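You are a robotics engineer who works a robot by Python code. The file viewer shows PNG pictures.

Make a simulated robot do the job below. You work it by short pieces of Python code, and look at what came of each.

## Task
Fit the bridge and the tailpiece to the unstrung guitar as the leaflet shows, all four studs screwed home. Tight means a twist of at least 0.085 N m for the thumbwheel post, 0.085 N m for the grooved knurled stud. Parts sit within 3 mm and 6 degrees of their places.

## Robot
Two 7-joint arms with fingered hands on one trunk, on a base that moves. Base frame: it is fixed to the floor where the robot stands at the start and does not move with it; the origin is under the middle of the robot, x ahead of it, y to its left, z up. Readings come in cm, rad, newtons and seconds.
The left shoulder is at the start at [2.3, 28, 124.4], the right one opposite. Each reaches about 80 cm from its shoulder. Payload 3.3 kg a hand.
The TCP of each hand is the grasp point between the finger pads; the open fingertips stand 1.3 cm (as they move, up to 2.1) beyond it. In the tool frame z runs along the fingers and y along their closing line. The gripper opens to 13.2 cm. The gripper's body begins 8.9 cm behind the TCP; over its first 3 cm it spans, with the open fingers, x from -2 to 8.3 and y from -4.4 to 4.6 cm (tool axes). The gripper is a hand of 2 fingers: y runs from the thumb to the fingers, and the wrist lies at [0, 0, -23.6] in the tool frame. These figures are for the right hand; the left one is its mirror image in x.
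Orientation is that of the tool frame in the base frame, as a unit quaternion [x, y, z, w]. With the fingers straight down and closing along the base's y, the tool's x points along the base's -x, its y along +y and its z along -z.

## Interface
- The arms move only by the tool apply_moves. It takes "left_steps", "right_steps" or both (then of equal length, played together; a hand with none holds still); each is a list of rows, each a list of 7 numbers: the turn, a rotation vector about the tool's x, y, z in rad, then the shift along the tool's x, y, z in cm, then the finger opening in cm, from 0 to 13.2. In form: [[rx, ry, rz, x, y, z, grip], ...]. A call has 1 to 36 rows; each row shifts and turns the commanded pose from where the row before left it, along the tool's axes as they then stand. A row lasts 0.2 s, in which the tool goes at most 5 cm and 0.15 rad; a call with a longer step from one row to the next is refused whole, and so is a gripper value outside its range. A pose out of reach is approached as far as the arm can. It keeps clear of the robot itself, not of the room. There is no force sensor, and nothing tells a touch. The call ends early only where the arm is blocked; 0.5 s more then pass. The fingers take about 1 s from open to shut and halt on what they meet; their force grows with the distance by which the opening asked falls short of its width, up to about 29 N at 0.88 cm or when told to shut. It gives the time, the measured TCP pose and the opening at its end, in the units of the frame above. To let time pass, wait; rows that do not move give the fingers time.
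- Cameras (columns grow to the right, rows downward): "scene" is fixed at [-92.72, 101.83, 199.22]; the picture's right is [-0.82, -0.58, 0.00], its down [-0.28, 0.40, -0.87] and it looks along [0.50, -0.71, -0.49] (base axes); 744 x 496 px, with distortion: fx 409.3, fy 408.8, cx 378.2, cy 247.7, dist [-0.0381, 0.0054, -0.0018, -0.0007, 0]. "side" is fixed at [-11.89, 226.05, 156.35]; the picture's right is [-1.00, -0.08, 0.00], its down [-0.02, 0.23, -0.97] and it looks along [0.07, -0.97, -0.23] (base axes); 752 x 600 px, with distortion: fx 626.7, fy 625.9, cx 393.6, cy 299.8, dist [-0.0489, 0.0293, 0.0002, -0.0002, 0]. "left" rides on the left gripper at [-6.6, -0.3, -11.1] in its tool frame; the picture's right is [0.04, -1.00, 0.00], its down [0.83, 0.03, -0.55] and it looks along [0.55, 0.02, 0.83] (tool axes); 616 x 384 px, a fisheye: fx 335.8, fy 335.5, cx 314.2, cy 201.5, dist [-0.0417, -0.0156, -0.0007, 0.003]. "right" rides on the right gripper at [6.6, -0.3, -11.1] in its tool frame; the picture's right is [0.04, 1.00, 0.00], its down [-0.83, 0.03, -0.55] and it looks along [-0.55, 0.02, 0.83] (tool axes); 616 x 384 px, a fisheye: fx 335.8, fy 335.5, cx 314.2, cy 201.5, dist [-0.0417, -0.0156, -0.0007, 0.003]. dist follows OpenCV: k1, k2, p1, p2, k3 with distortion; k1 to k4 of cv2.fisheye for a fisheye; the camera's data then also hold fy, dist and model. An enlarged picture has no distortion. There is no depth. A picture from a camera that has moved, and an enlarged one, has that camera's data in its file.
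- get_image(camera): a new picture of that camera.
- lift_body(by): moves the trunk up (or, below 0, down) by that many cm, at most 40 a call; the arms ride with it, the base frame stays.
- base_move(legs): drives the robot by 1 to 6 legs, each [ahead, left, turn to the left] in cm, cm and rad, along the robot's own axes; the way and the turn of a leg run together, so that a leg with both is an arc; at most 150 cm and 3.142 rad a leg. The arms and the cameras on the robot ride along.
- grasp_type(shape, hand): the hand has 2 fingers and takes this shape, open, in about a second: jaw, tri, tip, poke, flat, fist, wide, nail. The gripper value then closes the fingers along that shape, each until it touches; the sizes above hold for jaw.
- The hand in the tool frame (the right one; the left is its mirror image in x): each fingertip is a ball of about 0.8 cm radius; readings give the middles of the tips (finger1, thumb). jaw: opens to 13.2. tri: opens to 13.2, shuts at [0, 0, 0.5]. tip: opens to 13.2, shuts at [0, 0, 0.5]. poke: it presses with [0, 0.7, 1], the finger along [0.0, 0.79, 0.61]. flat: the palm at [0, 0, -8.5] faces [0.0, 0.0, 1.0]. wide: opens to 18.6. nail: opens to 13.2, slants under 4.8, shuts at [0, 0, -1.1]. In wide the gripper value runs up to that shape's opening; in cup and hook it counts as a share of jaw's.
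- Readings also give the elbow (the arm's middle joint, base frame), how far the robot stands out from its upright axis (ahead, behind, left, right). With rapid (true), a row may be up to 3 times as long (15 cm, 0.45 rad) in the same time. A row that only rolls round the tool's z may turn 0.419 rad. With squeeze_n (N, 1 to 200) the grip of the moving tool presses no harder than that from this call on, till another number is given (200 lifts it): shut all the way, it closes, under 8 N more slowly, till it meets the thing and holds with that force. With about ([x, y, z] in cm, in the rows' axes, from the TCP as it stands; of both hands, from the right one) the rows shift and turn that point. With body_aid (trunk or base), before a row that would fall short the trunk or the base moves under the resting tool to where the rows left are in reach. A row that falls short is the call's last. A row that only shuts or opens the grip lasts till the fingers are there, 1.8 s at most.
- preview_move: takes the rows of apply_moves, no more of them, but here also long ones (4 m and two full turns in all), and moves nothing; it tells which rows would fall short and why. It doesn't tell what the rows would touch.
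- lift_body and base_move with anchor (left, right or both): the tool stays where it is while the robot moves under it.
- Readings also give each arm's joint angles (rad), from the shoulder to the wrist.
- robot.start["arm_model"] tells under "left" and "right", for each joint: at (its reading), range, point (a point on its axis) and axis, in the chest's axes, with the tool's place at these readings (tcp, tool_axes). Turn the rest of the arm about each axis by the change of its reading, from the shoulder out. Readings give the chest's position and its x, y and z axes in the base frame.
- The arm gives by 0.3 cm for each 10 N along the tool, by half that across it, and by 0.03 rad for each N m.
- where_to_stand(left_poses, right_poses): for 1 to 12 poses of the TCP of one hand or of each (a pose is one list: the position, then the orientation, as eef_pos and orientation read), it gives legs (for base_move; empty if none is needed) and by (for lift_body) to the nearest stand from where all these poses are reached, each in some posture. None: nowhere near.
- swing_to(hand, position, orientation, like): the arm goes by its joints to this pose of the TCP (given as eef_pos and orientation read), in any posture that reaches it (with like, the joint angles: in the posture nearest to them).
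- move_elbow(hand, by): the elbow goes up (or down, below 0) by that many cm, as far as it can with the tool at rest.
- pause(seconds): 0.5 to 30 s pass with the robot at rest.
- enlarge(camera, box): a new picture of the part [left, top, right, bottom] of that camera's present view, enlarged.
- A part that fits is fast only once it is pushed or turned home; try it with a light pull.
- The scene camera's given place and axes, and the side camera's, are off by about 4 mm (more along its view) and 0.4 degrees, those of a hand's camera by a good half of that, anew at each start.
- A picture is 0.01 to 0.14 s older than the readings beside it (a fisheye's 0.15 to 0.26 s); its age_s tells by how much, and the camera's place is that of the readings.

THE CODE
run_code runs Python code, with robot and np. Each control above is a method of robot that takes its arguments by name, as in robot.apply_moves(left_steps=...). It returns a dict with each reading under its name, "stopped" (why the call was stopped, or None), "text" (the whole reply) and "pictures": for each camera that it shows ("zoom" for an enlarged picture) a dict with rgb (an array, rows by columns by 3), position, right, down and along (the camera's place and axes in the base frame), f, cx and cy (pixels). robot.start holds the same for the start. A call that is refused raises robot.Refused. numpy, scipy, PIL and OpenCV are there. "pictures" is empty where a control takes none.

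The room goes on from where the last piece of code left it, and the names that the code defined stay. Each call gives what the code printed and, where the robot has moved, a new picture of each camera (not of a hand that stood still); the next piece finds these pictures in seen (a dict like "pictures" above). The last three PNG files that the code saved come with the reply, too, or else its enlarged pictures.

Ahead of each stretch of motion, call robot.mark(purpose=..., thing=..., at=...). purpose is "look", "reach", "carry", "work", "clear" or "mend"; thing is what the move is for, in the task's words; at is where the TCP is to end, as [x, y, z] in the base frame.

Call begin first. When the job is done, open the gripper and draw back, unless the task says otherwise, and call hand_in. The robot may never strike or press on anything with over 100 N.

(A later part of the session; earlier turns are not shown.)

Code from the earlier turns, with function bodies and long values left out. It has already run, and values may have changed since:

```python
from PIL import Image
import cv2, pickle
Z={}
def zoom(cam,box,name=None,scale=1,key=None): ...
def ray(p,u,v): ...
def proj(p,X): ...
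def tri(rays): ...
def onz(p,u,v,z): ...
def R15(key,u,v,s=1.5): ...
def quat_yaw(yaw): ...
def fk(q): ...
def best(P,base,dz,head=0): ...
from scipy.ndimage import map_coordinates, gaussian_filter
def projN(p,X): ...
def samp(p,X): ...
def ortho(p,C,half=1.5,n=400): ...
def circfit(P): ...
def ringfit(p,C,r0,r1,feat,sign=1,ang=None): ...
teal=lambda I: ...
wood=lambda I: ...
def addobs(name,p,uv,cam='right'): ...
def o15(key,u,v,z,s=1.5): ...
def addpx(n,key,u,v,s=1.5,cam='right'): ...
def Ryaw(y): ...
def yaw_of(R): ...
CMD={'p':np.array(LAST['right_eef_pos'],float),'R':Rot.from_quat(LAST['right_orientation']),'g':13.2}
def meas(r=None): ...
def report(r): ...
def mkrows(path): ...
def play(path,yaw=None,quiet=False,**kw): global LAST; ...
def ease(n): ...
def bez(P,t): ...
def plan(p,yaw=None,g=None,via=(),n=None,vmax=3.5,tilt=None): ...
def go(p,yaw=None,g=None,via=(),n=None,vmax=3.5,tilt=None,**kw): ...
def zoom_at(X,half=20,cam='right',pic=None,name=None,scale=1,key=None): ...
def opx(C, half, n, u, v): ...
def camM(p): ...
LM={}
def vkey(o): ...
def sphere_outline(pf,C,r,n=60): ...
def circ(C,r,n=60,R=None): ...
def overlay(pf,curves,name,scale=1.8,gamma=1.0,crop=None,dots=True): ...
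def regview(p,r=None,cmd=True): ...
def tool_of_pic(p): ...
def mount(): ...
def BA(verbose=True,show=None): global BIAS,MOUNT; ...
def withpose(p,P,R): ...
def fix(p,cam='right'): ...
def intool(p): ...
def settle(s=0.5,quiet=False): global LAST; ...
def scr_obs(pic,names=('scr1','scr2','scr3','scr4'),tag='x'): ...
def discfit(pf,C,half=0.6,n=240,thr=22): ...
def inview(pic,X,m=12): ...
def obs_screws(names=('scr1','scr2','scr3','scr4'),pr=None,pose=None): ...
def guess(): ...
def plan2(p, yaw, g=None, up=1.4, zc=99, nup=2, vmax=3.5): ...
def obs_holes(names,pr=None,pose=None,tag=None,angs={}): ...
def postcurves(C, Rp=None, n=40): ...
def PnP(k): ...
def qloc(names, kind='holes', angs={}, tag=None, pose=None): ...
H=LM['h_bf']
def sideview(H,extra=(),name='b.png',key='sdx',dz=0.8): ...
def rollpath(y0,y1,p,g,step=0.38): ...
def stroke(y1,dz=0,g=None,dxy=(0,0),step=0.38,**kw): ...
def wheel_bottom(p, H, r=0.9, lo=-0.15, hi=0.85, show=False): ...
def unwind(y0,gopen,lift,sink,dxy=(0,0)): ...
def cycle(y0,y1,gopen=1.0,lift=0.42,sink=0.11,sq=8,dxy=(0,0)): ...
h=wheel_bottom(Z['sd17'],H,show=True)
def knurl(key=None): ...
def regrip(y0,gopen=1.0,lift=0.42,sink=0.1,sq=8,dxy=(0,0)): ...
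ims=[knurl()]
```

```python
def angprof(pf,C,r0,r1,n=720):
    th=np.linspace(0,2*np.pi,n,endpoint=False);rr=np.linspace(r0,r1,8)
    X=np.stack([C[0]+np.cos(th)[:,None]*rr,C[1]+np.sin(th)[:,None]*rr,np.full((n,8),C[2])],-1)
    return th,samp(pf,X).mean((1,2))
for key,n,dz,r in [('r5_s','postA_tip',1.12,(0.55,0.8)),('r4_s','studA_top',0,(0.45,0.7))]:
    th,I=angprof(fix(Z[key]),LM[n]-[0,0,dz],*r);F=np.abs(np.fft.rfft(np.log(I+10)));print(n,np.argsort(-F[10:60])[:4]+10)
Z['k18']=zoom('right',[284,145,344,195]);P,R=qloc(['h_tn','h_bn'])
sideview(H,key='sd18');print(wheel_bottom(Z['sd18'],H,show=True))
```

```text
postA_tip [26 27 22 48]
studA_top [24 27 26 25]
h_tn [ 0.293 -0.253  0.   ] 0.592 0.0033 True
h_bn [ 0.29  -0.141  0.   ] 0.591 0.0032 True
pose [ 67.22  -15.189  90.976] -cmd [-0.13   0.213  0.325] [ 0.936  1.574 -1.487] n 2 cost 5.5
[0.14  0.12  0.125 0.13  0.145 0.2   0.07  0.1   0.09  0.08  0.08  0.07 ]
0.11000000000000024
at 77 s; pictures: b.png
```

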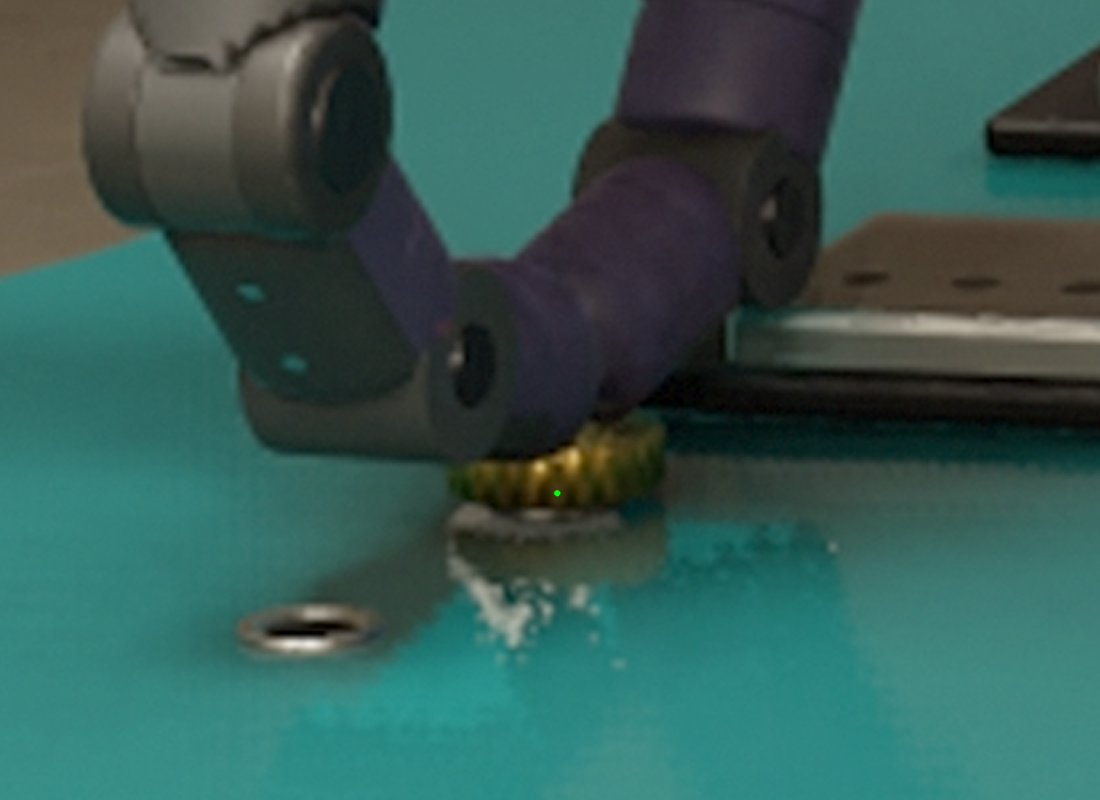

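```python
a=ortho(fix(Z['r5_s']),LM['postA_tip']-[0,0,1.15],1.1,600);b=ortho(fix(Z['r4_s']),LM['studA_top'],1.1,600)
Image.fromarray(np.hstack([a,b])).save('a.png')
for key,n,dz,r in [('r5_s','postA_tip',1.15,(0.85,0.89)),('r2_s','postA_tip',1.2,(0.85,0.89)),('r4_s','studA_top',0.03,(0.74,0.79))]:
    th,I=angprof(fix(Z[key]),LM[n]-[0,0,dz],*r);F=np.abs(np.fft.rfft(np.log(I+10)));print(n,np.argsort(-F[15:40])[:4]+15)
```

```text
postA_tip [26 24 25 22]
postA_tip [25 23 26 22]
studA_top [23 24 25 19]
at 77 s; pictures: a.png
```

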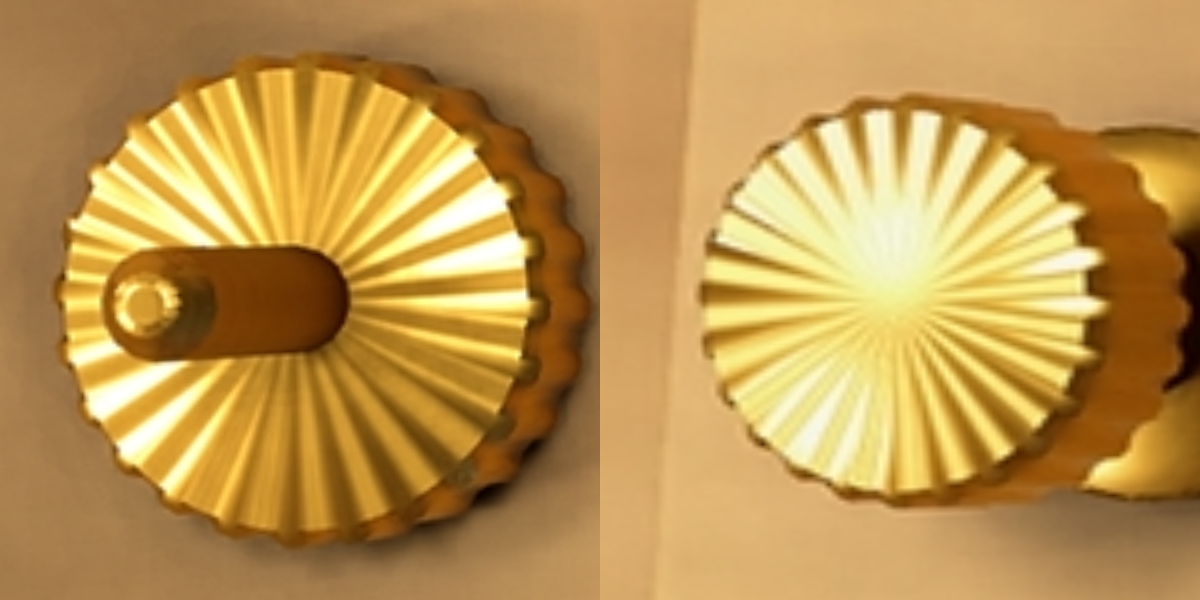

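```python
stroke(170.5-112.5);settle(0.5);ims.append(knurl())
Image.fromarray(np.vstack([i[150:] for i in ims])).save('a.png')
sideview(H,key='sd19');print(wheel_bottom(Z['sd19'],H,show=True))
```

```text
t 78.9 pos [ 67.04 -15.36  90.91] err [-0.311  0.042  0.259] rot err(mrad,base) [-3.88   7.     0.934] yaw 58.0 open 0.16 tips [[0.08, 0.62, -1.27], [-0.02, -0.82, -1.35]] q [1.775, 0.829, -2.012, 1.56, -1.278, 0.129, -0.309] stopped None
[0.115 0.105 0.11  0.11  0.105 0.1   0.08  0.085 0.085 0.08  0.075 0.085]
0.09250000000000022
at 79 s; pictures: scene, right, side, a.png, b.png
```

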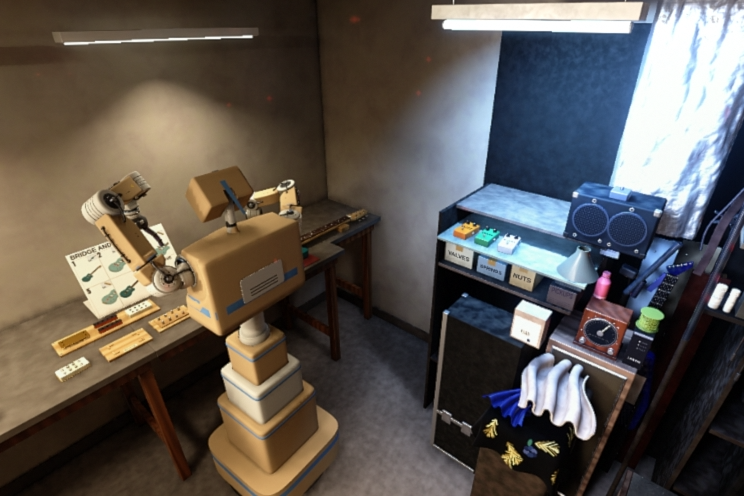

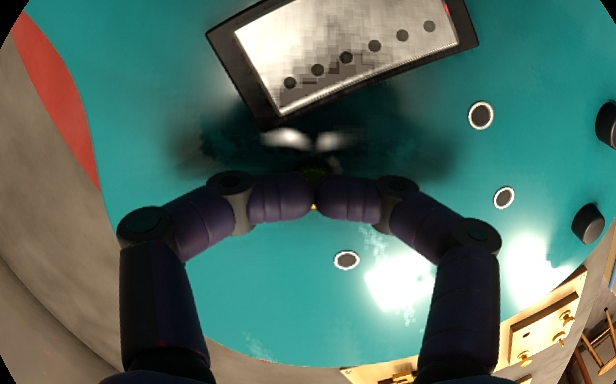

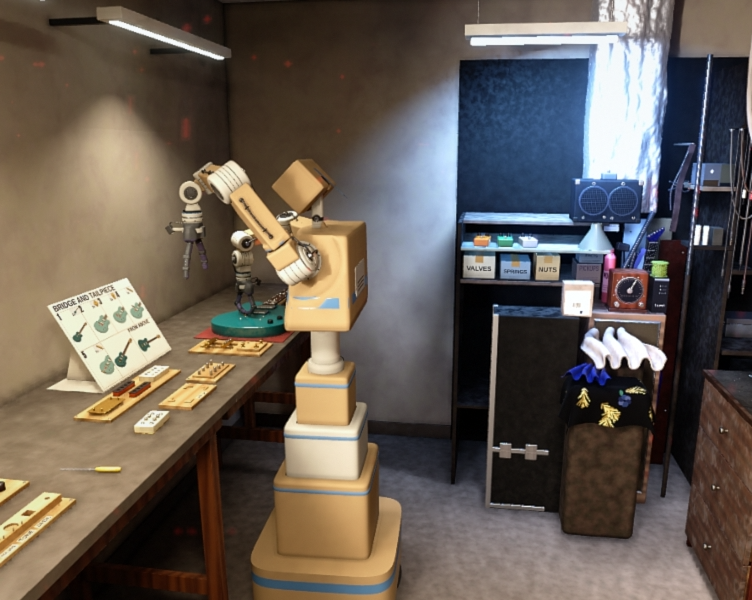

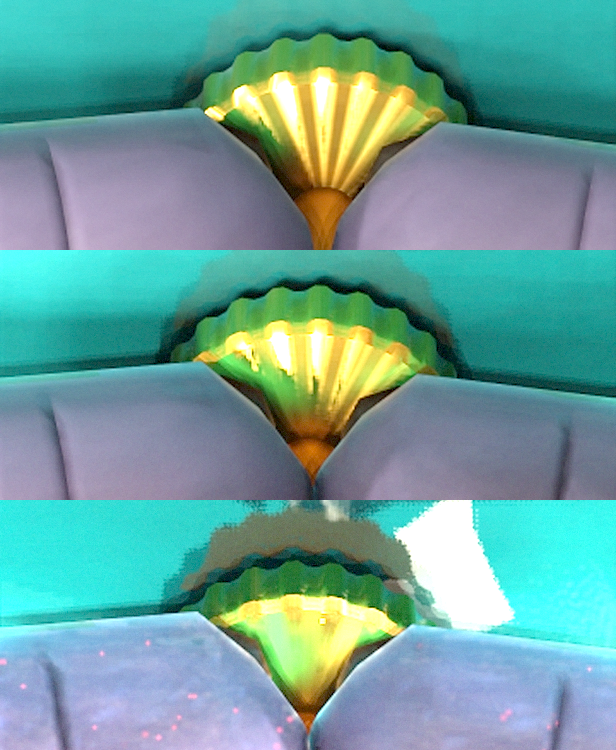

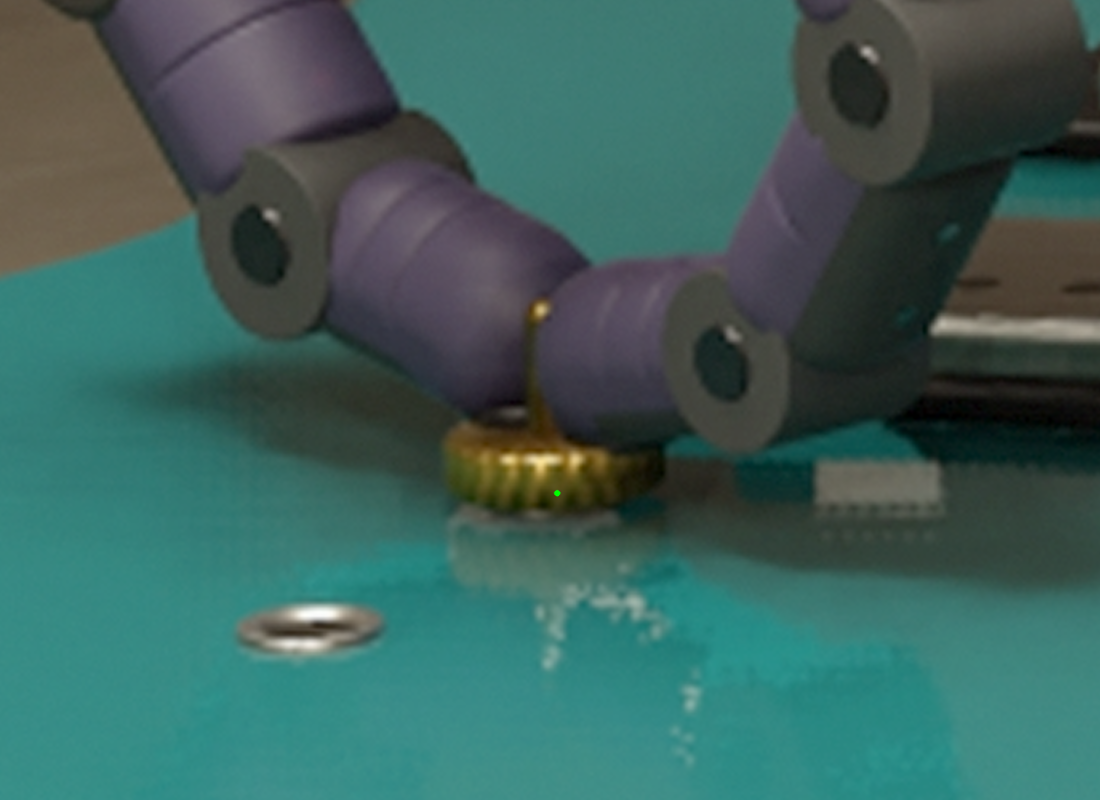

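```python
p=CMD['p'].copy();R=CMD['R'];q=np.array([67.31,-15.37,90.52])
path=[(p+[0,0,0.2],R,2.7),(p+[0,0,0.4],R,2.7),(p+[0,0,0.45],Ryaw(65),2.7)]+rollpath(65,90,p+[0,0,0.45],2.7,0.3)
path+=[((p+[0,0,0.45])*0.6+q*0.4,Ryaw(97),2.7),((p+[0,0,0.45])*0.2+q*0.8,Ryaw(103),2.7),(q,Ryaw(105),2.7)]
play(path,105,quiet=True);settle(0.5)
P,R=qloc(['h_tf','h_bn','h_tn']);print('hole in tool',R.T@(H-P))
sideview(H,key='sd20');print(wheel_bottom(Z['sd20'],H,show=True))
zoom('right',[260,125,370,235],key='r20');overlay(fix(Z['r20']),[circ(H+[0,0,0.57],0.9),H+[0,0,1.7]],'a.png',1.6,0.5);
```

```text
t 81.3 pos [ 67.16 -15.46  90.75] err [-0.15 -0.09  0.23] rot err(mrad,base) [-1.586  1.217 -5.198] yaw 105 open 2.51 tips [[0.03, 2.03, -1.14], [-0.02, -2.18, -1.08]] q [1.827, 0.813, -2.122, 1.576, -1.196, 0.161, -1.096] stopped None
h_tf [-0.031 -0.037  0.   ] 0.597 0.0032 True
h_bn [ 0.084 -0.049  0.   ] 0.668 0.114 False
h_tn [ 0.11  -0.083  0.   ] 0.602 0.004 True
pose [ 67.182 -15.39   90.771] -cmd [-0.128 -0.02   0.251] [ 0.638  0.493 -3.206] n 2 cost 3.3
hole in tool [-0.181 -0.015 -0.084]
[0.105 0.11  0.11  0.12  0.11  0.1   0.08  0.09  0.085 0.085 0.08  0.065]
0.09500000000000022
at 81 s; pictures: scene, right, side, b.png, a.png
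```

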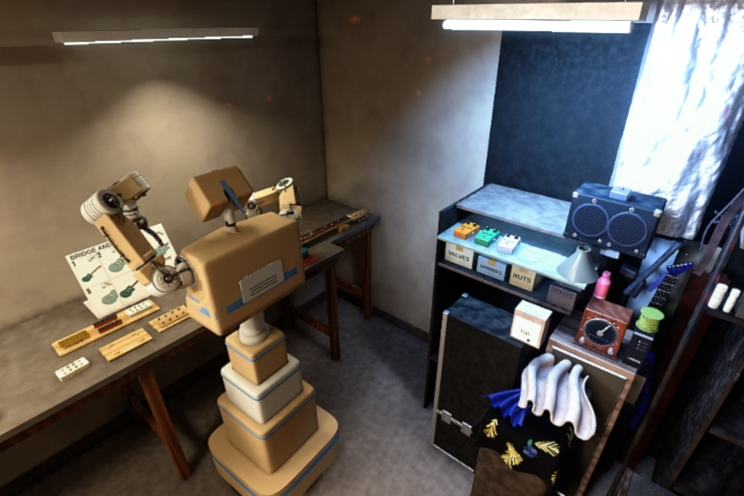

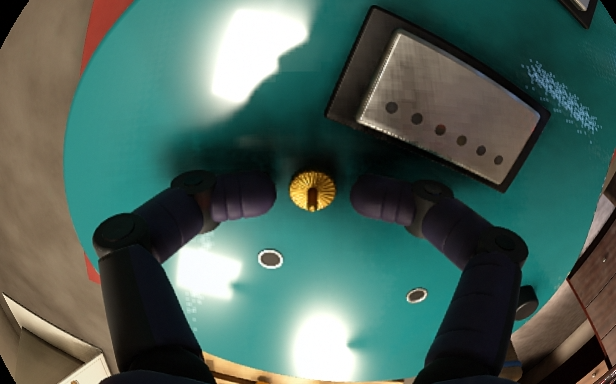

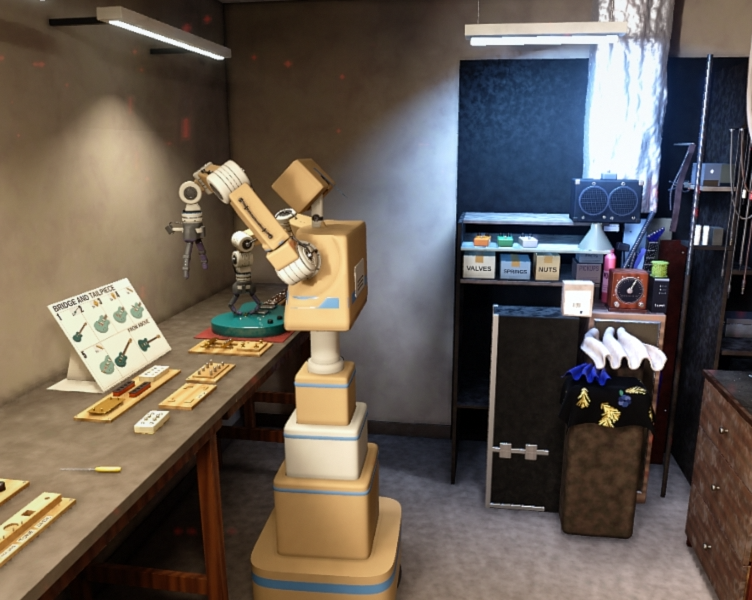

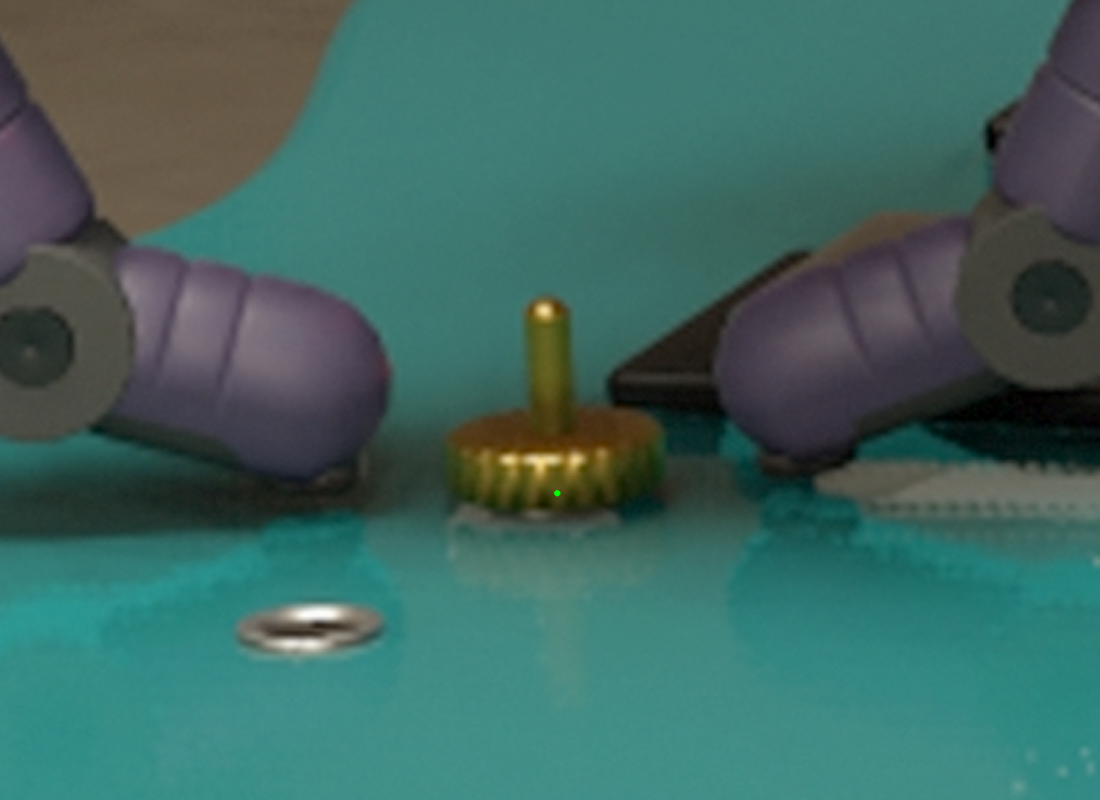

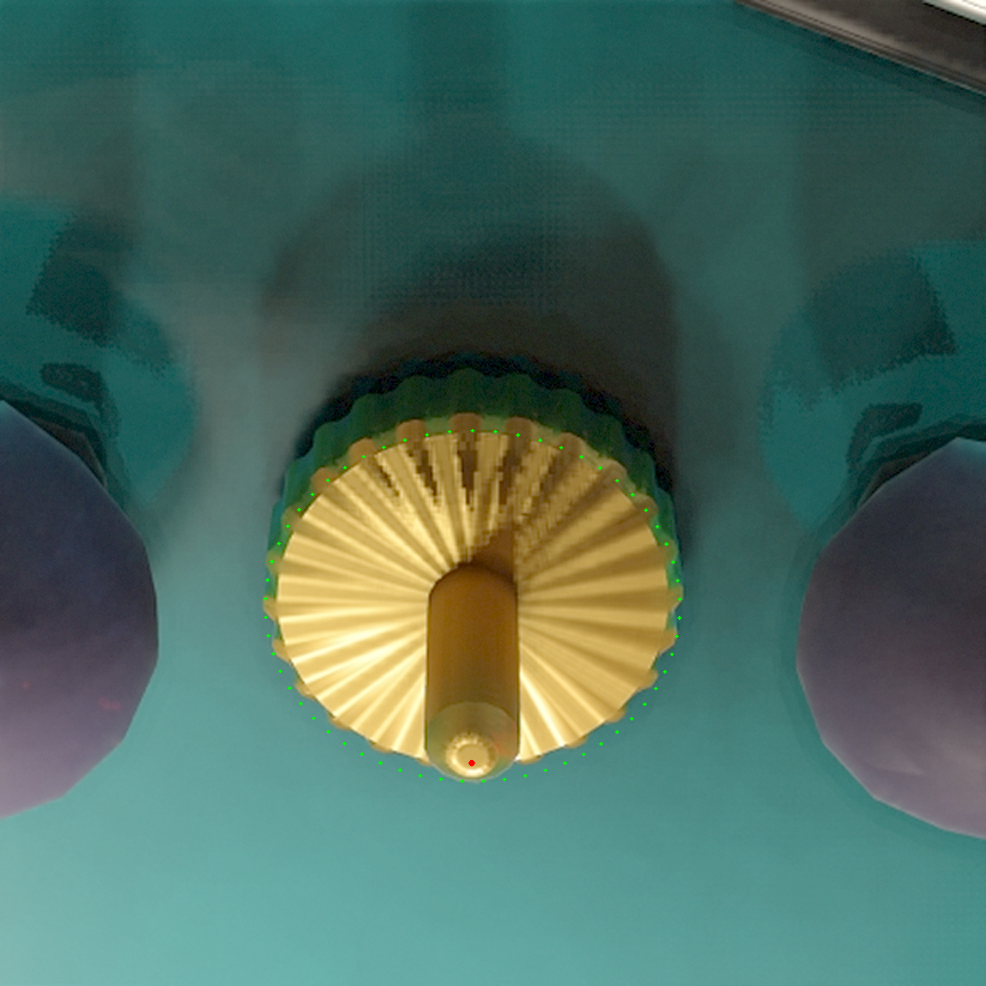

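```python
def side_phase(p,C,z,r=0.88,span=50,n=24,dz=0.1):
    pf=fix(p,'side');d=pf['position']-C;a0=np.arctan2(d[1],d[0]);th=a0+np.radians(np.linspace(-span,span,300));zz=np.linspace(z-dz,z+dz,7)
    X=np.stack([C[0]+r*np.cos(th)[:,None]+0*zz,C[1]+r*np.sin(th)[:,None]+0*zz,C[2]+zz+0*th[:,None]],-1)
    I=np.log(samp(pf,X)[...,:2].mean((1,2))+10);I=(I-gaussian_filter(I,25))*np.hanning(300)
    c=(I*np.exp(1j*n*th)).sum()/75
    return round(float(np.degrees(np.angle(c))/n%(360/n)),1),round(float(abs(c)),3)
for k in ['sd16_1','sd17','sd18','sd19','sd20']: print(k,side_phase(Z[k],H,0.28))
def look(key,names=('h_tf','h_tn'),z=0.28,r=0.88):
    P,R=qloc(list(names));im=sideview(H,key=key,name=None)
    print(key,'yaw',CMD['yaw'],'knurl phase',side_phase(Z[key],H,z,r),'hole in tool',R.T@(H-P))
    return im
c=CMD['p']+[-0.035,0.135,-0.16];Rr=CMD['R']
play([((CMD['p']+c)/2,Rr,2.7),(c,Rr,2.7),(c,Rr,0.0)],quiet=True,squeeze_n=18);settle(0.5)
im1=look('sd21');a1=zoom('right',[260,135,370,235])['rgb']
stroke(105-10);settle(0.5)
im2=look('sd22');a2=zoom('right',[260,135,370,235])['rgb']
Image.fromarray(np.vstack([im1[200:620],im2[200:620]])).save('b.png')
Image.fromarray((255*(np.hstack([a1,a2])/255)**0.55).astype(np.uint8)).save('a.png')
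```

```text
sd16_1 (11.7, 0.19)
sd17 (14.3, 0.057)
sd18 (4.1, 0.073)
sd19 (5.5, 0.033)
sd20 (6.4, 0.041)
t 82.9 pos [ 67.13 -15.02  90.51] err [-0.145  0.215  0.15 ] rot err(mrad,base) [-1.588  1.218 -6.42 ] yaw 105 open 1.37 tips [[-0.03, 1.46, -1.2], [0.0, -1.56, -1.33]] q [1.817, 0.808, -2.121, 1.578, -1.19, 0.155, -1.087] stopped None
h_tf [-0.028 -0.026  0.   ] 0.606 0.0039 True
h_tn [-0.003 -0.082  0.   ] 0.609 0.0038 True
pose [ 67.119 -15.084  90.437] -cmd [-0.156  0.151  0.077] [-0.82   1.309 -3.786] n 2 cost 4.6
sd21 yaw 105 knurl phase (5.5, 0.029) hole in tool [ 0.131  0.003 -0.419]
t 84.0 pos [ 67.23 -15.04  90.64] err [-0.045  0.195  0.28 ] rot err(mrad,base) [ 4.3   -1.228 -3.805] yaw 95 open 1.19 tips [[0.1, 1.36, -1.09], [0.01, -1.42, -1.19]] q [1.803, 0.82, -2.087, 1.581, -1.208, 0.143, -0.925] stopped None
h_tf [-0.056 -0.117  0.   ] 0.6 0.0022 True
h_tn [ 0.005 -0.076  0.   ] 0.609 0.0078 True
pose [ 67.172 -15.104  90.516] -cmd [-0.103  0.131  0.156] [ 1.965 -1.814  0.871] n 2 cost 6.7
sd22 yaw 95 knurl phase (9.7, 0.042) hole in tool [ 0.104  0.03  -0.34 ]
at 84 s; pictures: scene, right, side, b.png, a.png
```

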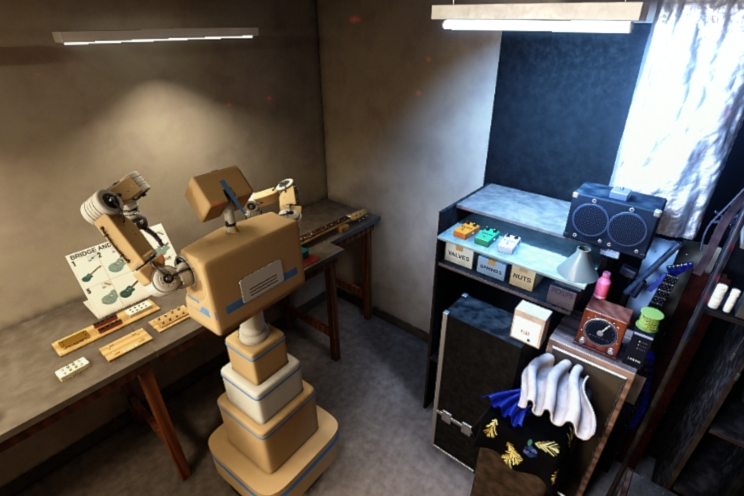

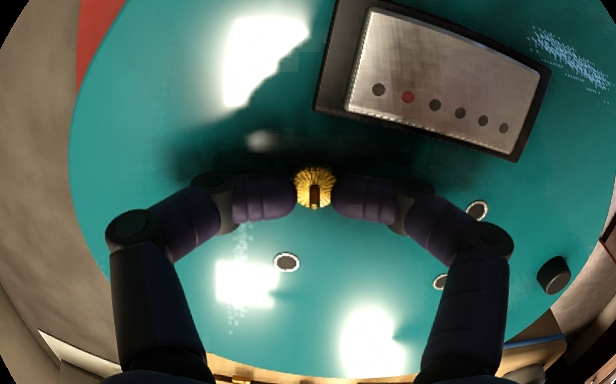

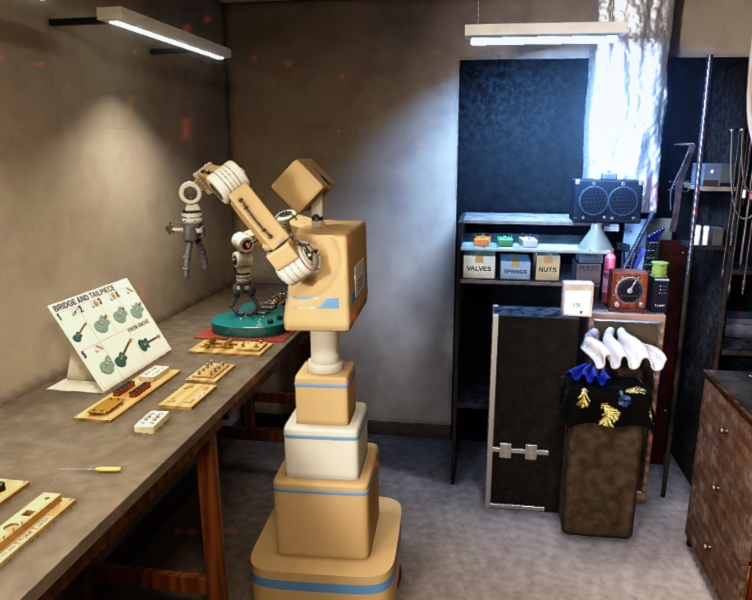

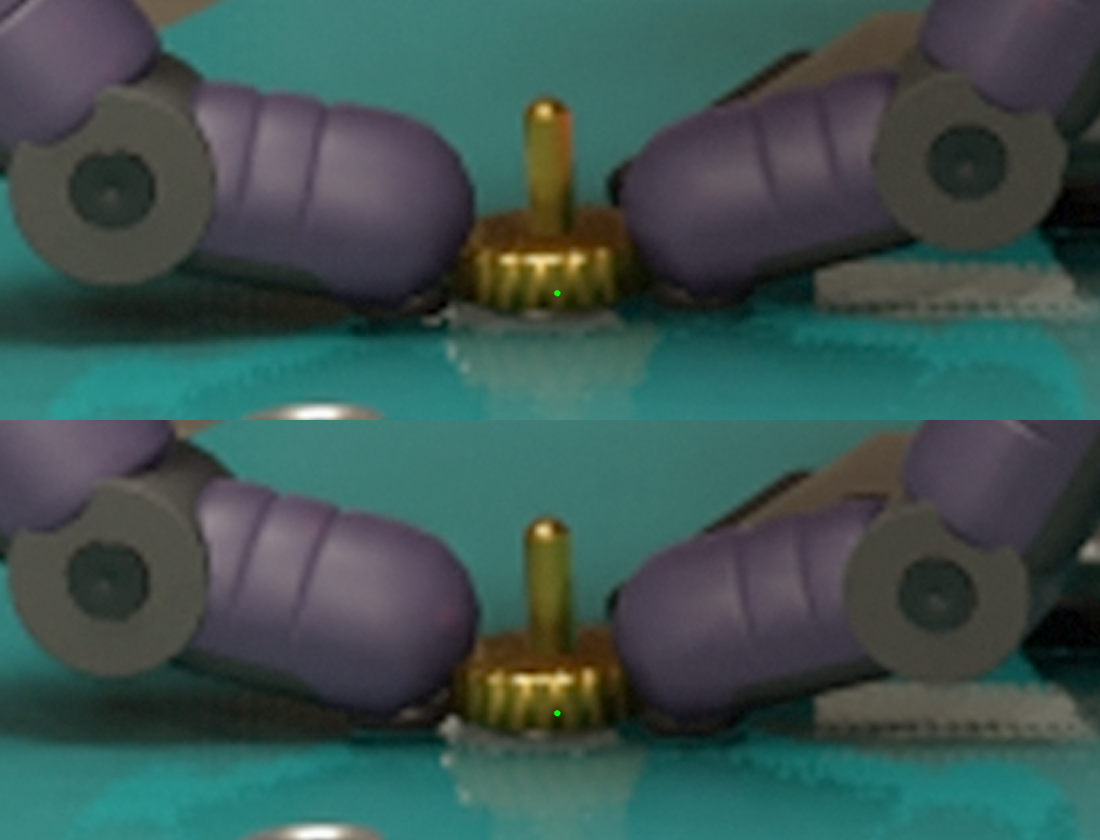

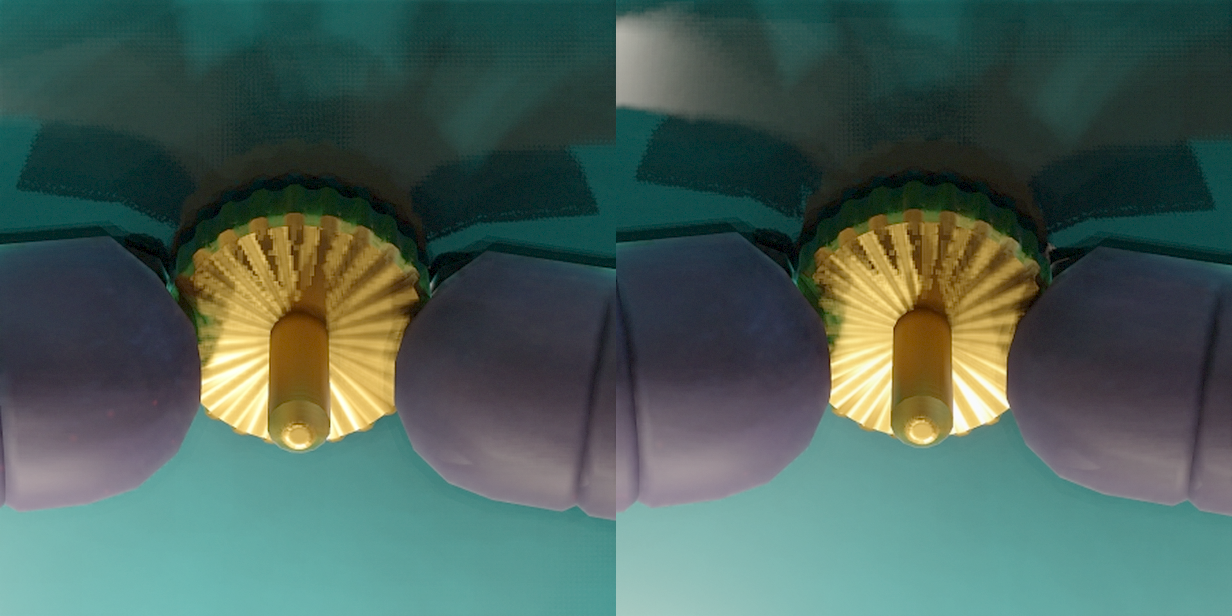

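```python
def twist(y1,key,dz=0,names=('h_tf','h_bn','h_tn'),z=0.28,r=0.88,**kw):
    p=CMD['p'].copy();y0=CMD['yaw'];n=max(1,int(np.ceil(abs(y1-y0)/7.5)))
    play([(p+[0,0,dz*(i+1)/n],Ryaw(y0+(y1-y0)*(i+1)/n),CMD['g']) for i in range(n)],y1,quiet=True,**kw);settle(0.5)
    im=look(key,names,z,r);a=zoom('right',[260,135,370,235],key='r'+key)['rgb']
    return im[200:620],(255*(a/255)**0.55).astype(np.uint8)
o1=twist(95-22,'sd23',dz=-0.08)
Image.fromarray(np.vstack([im2[200:620],o1[0]])).save('b.png')
Image.fromarray(np.hstack([(255*(a2/255)**0.55).astype(np.uint8),o1[1]])).save('a.png')
```

```text
t 85.7 pos [ 67.39 -14.99  90.54] err [0.115 0.245 0.26 ] rot err(mrad,base) [-2.797  0.418  0.115] yaw 73 open 1.12 tips [[0.02, 1.29, -1.08], [0.01, -1.42, -1.19]] q [1.766, 0.824, -2.023, 1.566, -1.251, 0.12, -0.559] stopped None
h_tf [-0.169 -0.288  0.   ] 0.597 0.0029 True
h_bn [-0.052 -0.226  0.   ] 0.594 0.0008 True
h_tn [-0.172 -0.189  0.   ] 0.641 0.0915 False
pose [ 67.26  -14.989  90.522] -cmd [-0.015  0.246  0.242] [-1.309 -0.27   1.849] n 2 cost 7.0
sd23 yaw 73 knurl phase (4.9, 0.107) hole in tool [ 0.245  0.04  -0.333]
at 86 s; pictures: scene, right, side, b.png, a.png
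```

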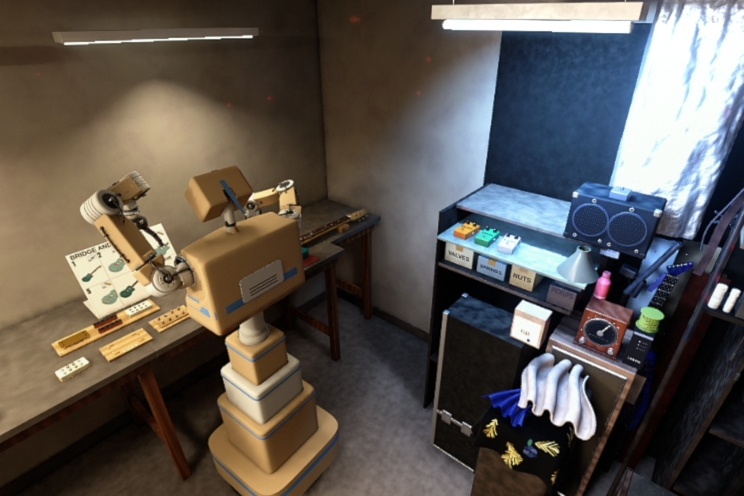

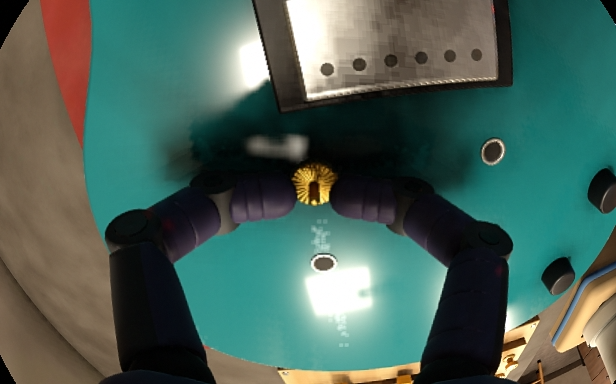

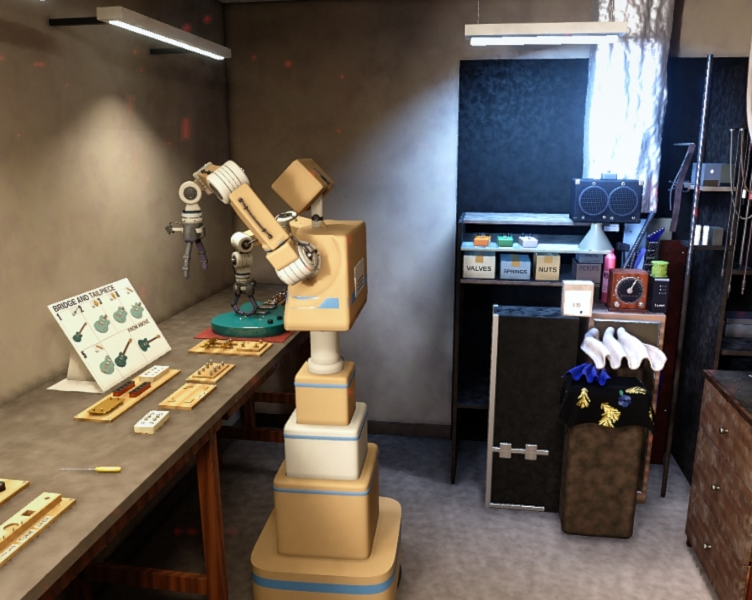

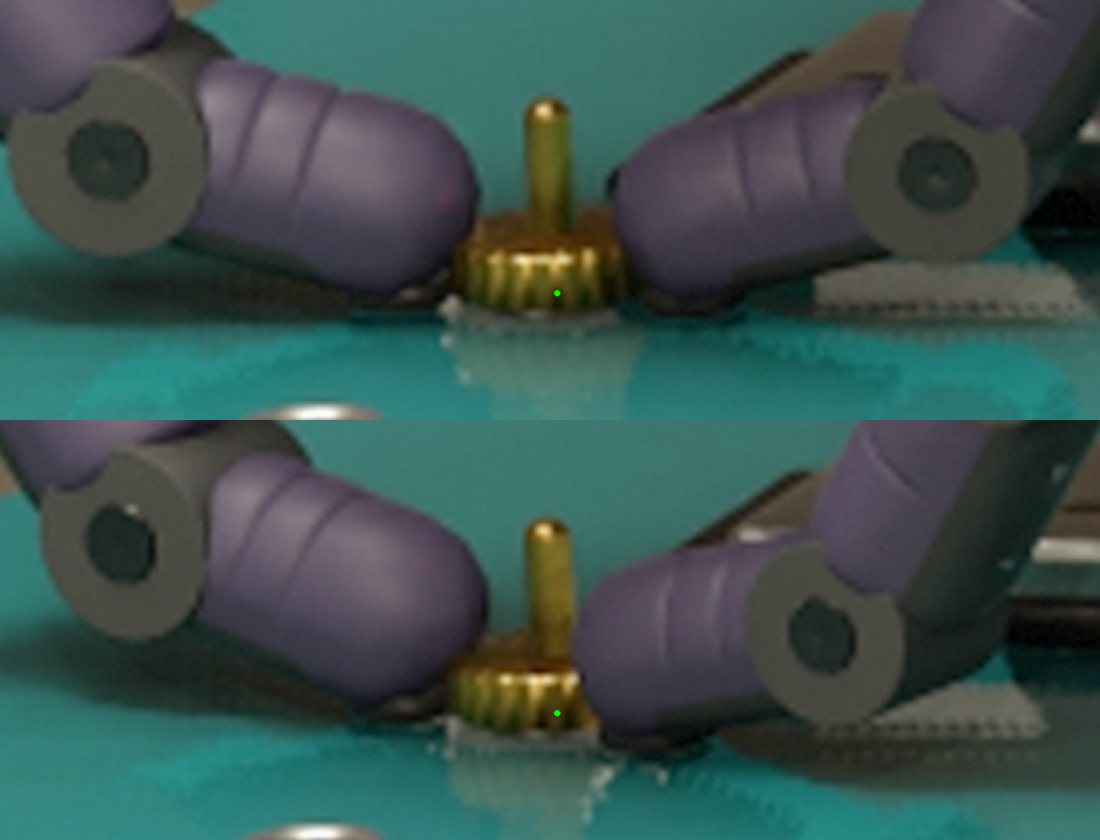

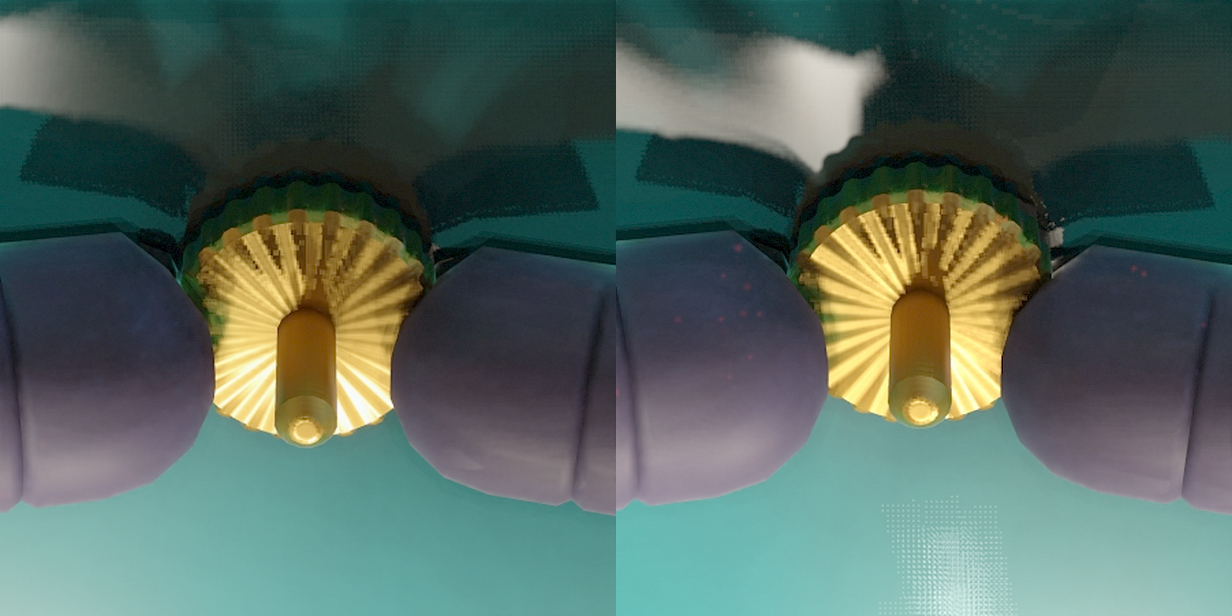

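```python
def phaseview(p,C,yaw0=0,half=1.15,gam=0.5,n=560):
    pf=fix(p);im=ortho(pf,C,half,n).astype(float);im=(255*(im/255)**gam).astype(np.uint8)
    return im
def pin_center(p,C,z):
    # centre of the pin's flat tip: small bright/flat disc; returns world point at height z
    pf=fix(p);im=ortho(pf,[C[0],C[1],z],0.45,180).astype(float).mean(2)
    g=np.hypot(*np.gradient(gaussian_filter(im,1.0)));yy,xx=np.mgrid[-40:41,-40:41];rr=np.hypot(xx,yy)*0.9/179
    K=np.exp(-((rr-0.085)/0.02)**2);K-=K.mean();S=cv2.filter2D(g,-1,K);S[:50]=S[-50:]=-1e9;S[:,:50]=S[:,-50:]=-1e9
    v,u=np.unravel_index(S.argmax(),S.shape);return opx([C[0],C[1],z],0.45,180,u,v)
def top_phase(p,C,ztop,r=(0.6,0.8)):
    pf=fix(p);d=pf['position']-C;a0=np.arctan2(d[1],d[0])
    th=a0+np.radians(np.linspace(-50,50,300));rr=np.linspace(0.80,0.94,30);out=[]
    # lower rim silhouette, near side
    X=np.stack([C[0]+np.cos(th)[:,None]*rr,C[1]+np.sin(th)[:,None]*rr,np.full((300,30),ztop-0.45)],-1)
    I=samp(pf,X);F=((I[...,1]+I[...,0]-2*I[...,2])/(I.sum(2)+15)).mean(1);F=(F-gaussian_filter(F,30))*np.hanning(300)
    c=(F*np.exp(24j*th)).sum()/75;return round(float(np.degrees(np.angle(c))/24%15),1),round(float(abs(c)),3)
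tx=CMD['R'].apply([1,0,0])
p=CMD['p']+tx*0.15+[0,0,-0.03]
play([(p,Ryaw(73-6),0.0)],67,quiet=True,squeeze_n=22);settle(0.5)
look('sd24',('h_tf','h_bn','h_tn'));zoom('right',[260,135,370,235],key='rsd24')
ims=[]
for k in ['r20','rsd23','rsd24']:
    C=pin_center(Z[k],H,H[2]+1.69);print(k,C-H,top_phase(Z[k],C,H[2]+0.57))
    im=phaseview(Z[k],[C[0],C[1],H[2]+0.55],n=400)
    for a in np.radians(np.arange(0,360,15)): cv2.line(im,(int(200+165*np.cos(a)),int(200+165*np.sin(a))),(int(200+190*np.cos(a)),int(200+190*np.sin(a))),(255,0,0),1)
    ims.append(im)
Image.fromarray(np.hstack(ims)).resize((1500,500),Image.LANCZOS).save('a.png')
```

```text
t 86.7 pos [ 67.27 -15.08  90.61] err [0.039 0.298 0.36 ] rot err(mrad,base) [ 0.54  -4.44   2.751] yaw 67 open 1.14 tips [[0.02, 1.29, -1.08], [0.01, -1.42, -1.19]] q [1.756, 0.833, -2.005, 1.564, -1.258, 0.112, -0.463] stopped None
h_tf [-0.057  0.088  0.   ] 0.741 0.0885 False
h_bn [-0.119 -0.303  0.   ] 0.595 0.0023 True
h_tn [-0.083 -0.351  0.   ] 0.612 0.0085 True
pose [ 67.253 -15.031  90.503] -cmd [0.021 0.348 0.253] [-0.664 -3.443  3.892] n 2 cost 8.8
sd24 yaw 67 knurl phase (2.6, 0.052) hole in tool [ 0.206  0.023 -0.352]
r20 [ 0.013 -0.013  1.69 ] (3.8, 0.085)
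rsd23 [-0.013 -0.013  1.69 ] (3.4, 0.119)
rsd24 [-0.048 -0.013  1.69 ] (1.1, 0.109)
at 87 s; pictures: scene, right, side, a.png
```

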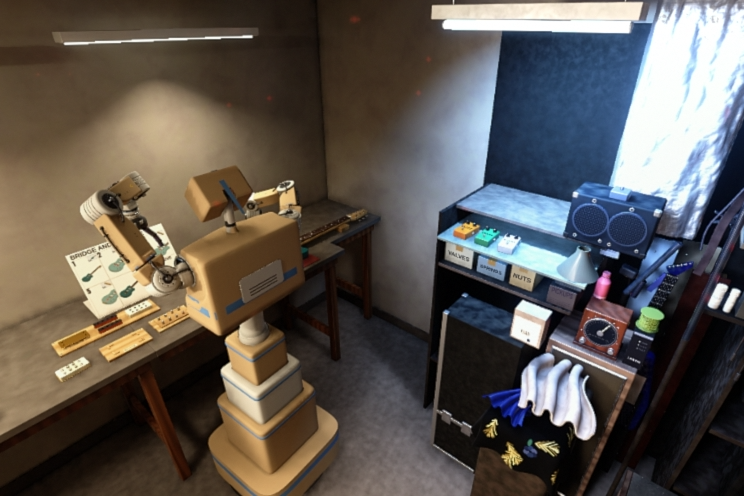

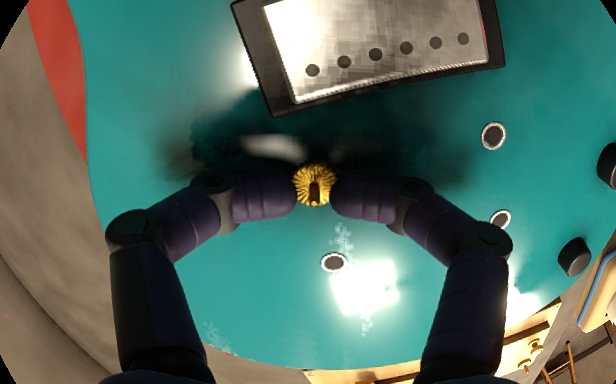

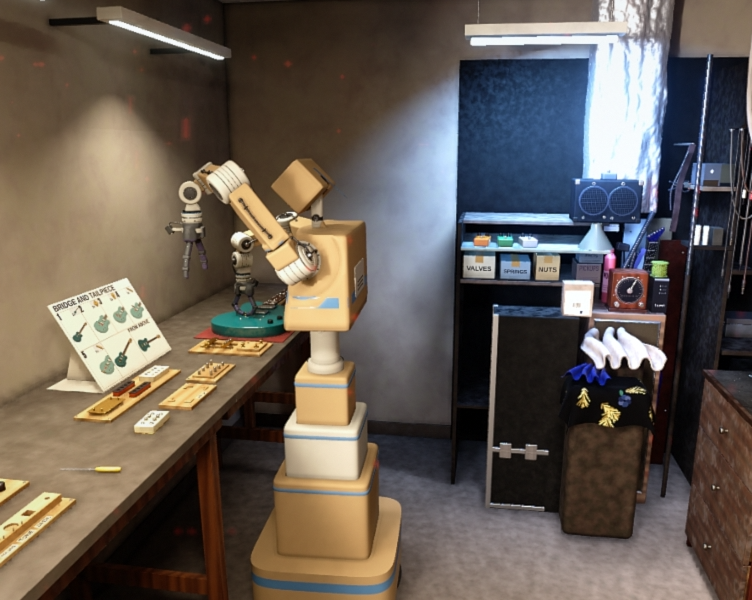

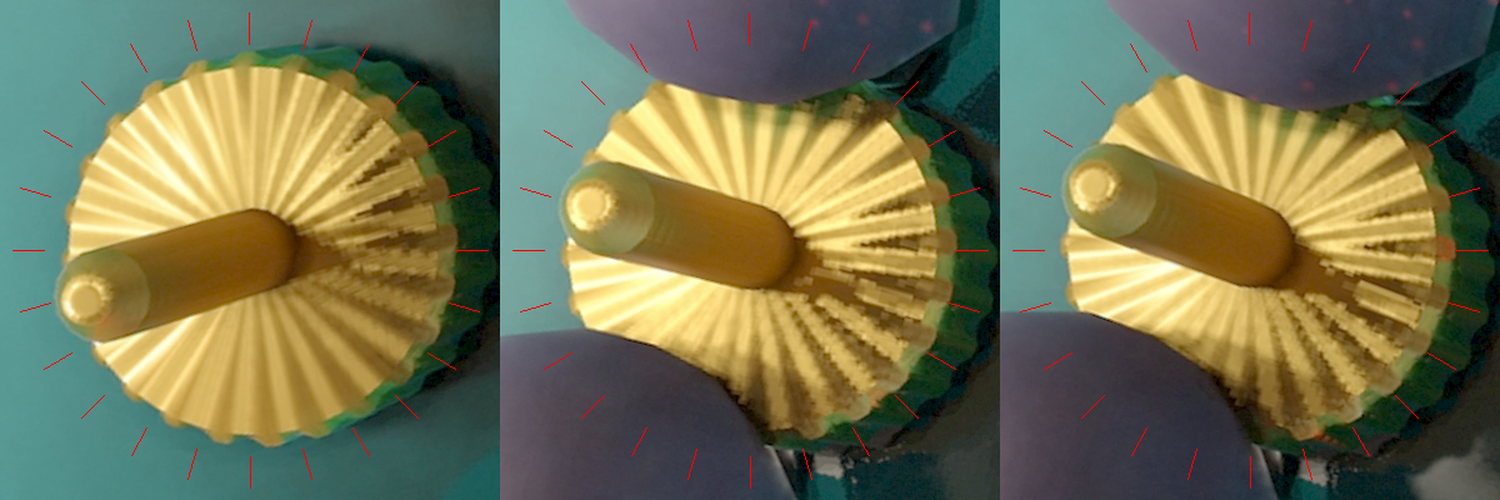

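```python
o=twist(57,'sd25',names=('h_tf','h_bn','h_tn'))
k='rsd25';C=pin_center(Z[k],H,H[2]+1.69);print(k,C-H,top_phase(Z[k],C,H[2]+0.57))
print(wheel_bottom(Z['sd25'],H,show=True))
Image.fromarray(o[0]).save('b.png');Image.fromarray(o[1]).save('a.png')
```

```text
t 87.9 pos [ 67.19 -15.04  90.55] err [-0.041  0.338  0.3  ] rot err(mrad,base) [-1.606 -5.423 -0.454] yaw 57 open 1.13 tips [[0.02, 1.29, -1.08], [0.01, -1.42, -1.19]] q [1.74, 0.84, -1.976, 1.564, -1.276, 0.098, -0.29] stopped None
h_tf [-0.243 -0.306  0.   ] 0.595 0.0025 True
h_bn [-0.115 -0.229  0.   ] 0.595 0.002 True
h_tn [-0.115 -0.276  0.   ] 0.599 0.0035 True
pose [ 67.245 -15.116  90.504] -cmd [0.014 0.263 0.254] [-2.293 -4.271  0.52 ] n 3 cost 10.9
sd25 yaw 57 knurl phase (13.3, 0.115) hole in tool [ 0.132  0.026 -0.352]
rsd25 [-0.033 -0.008  1.69 ] (12.4, 0.096)
[ 0.12   0.1    0.11   0.105  0.085  0.08  -0.025 -0.03  -0.09  -0.08  -0.12  -0.095]
0.027500000000000163
at 88 s; pictures: scene, right, side, b.png, a.png
```

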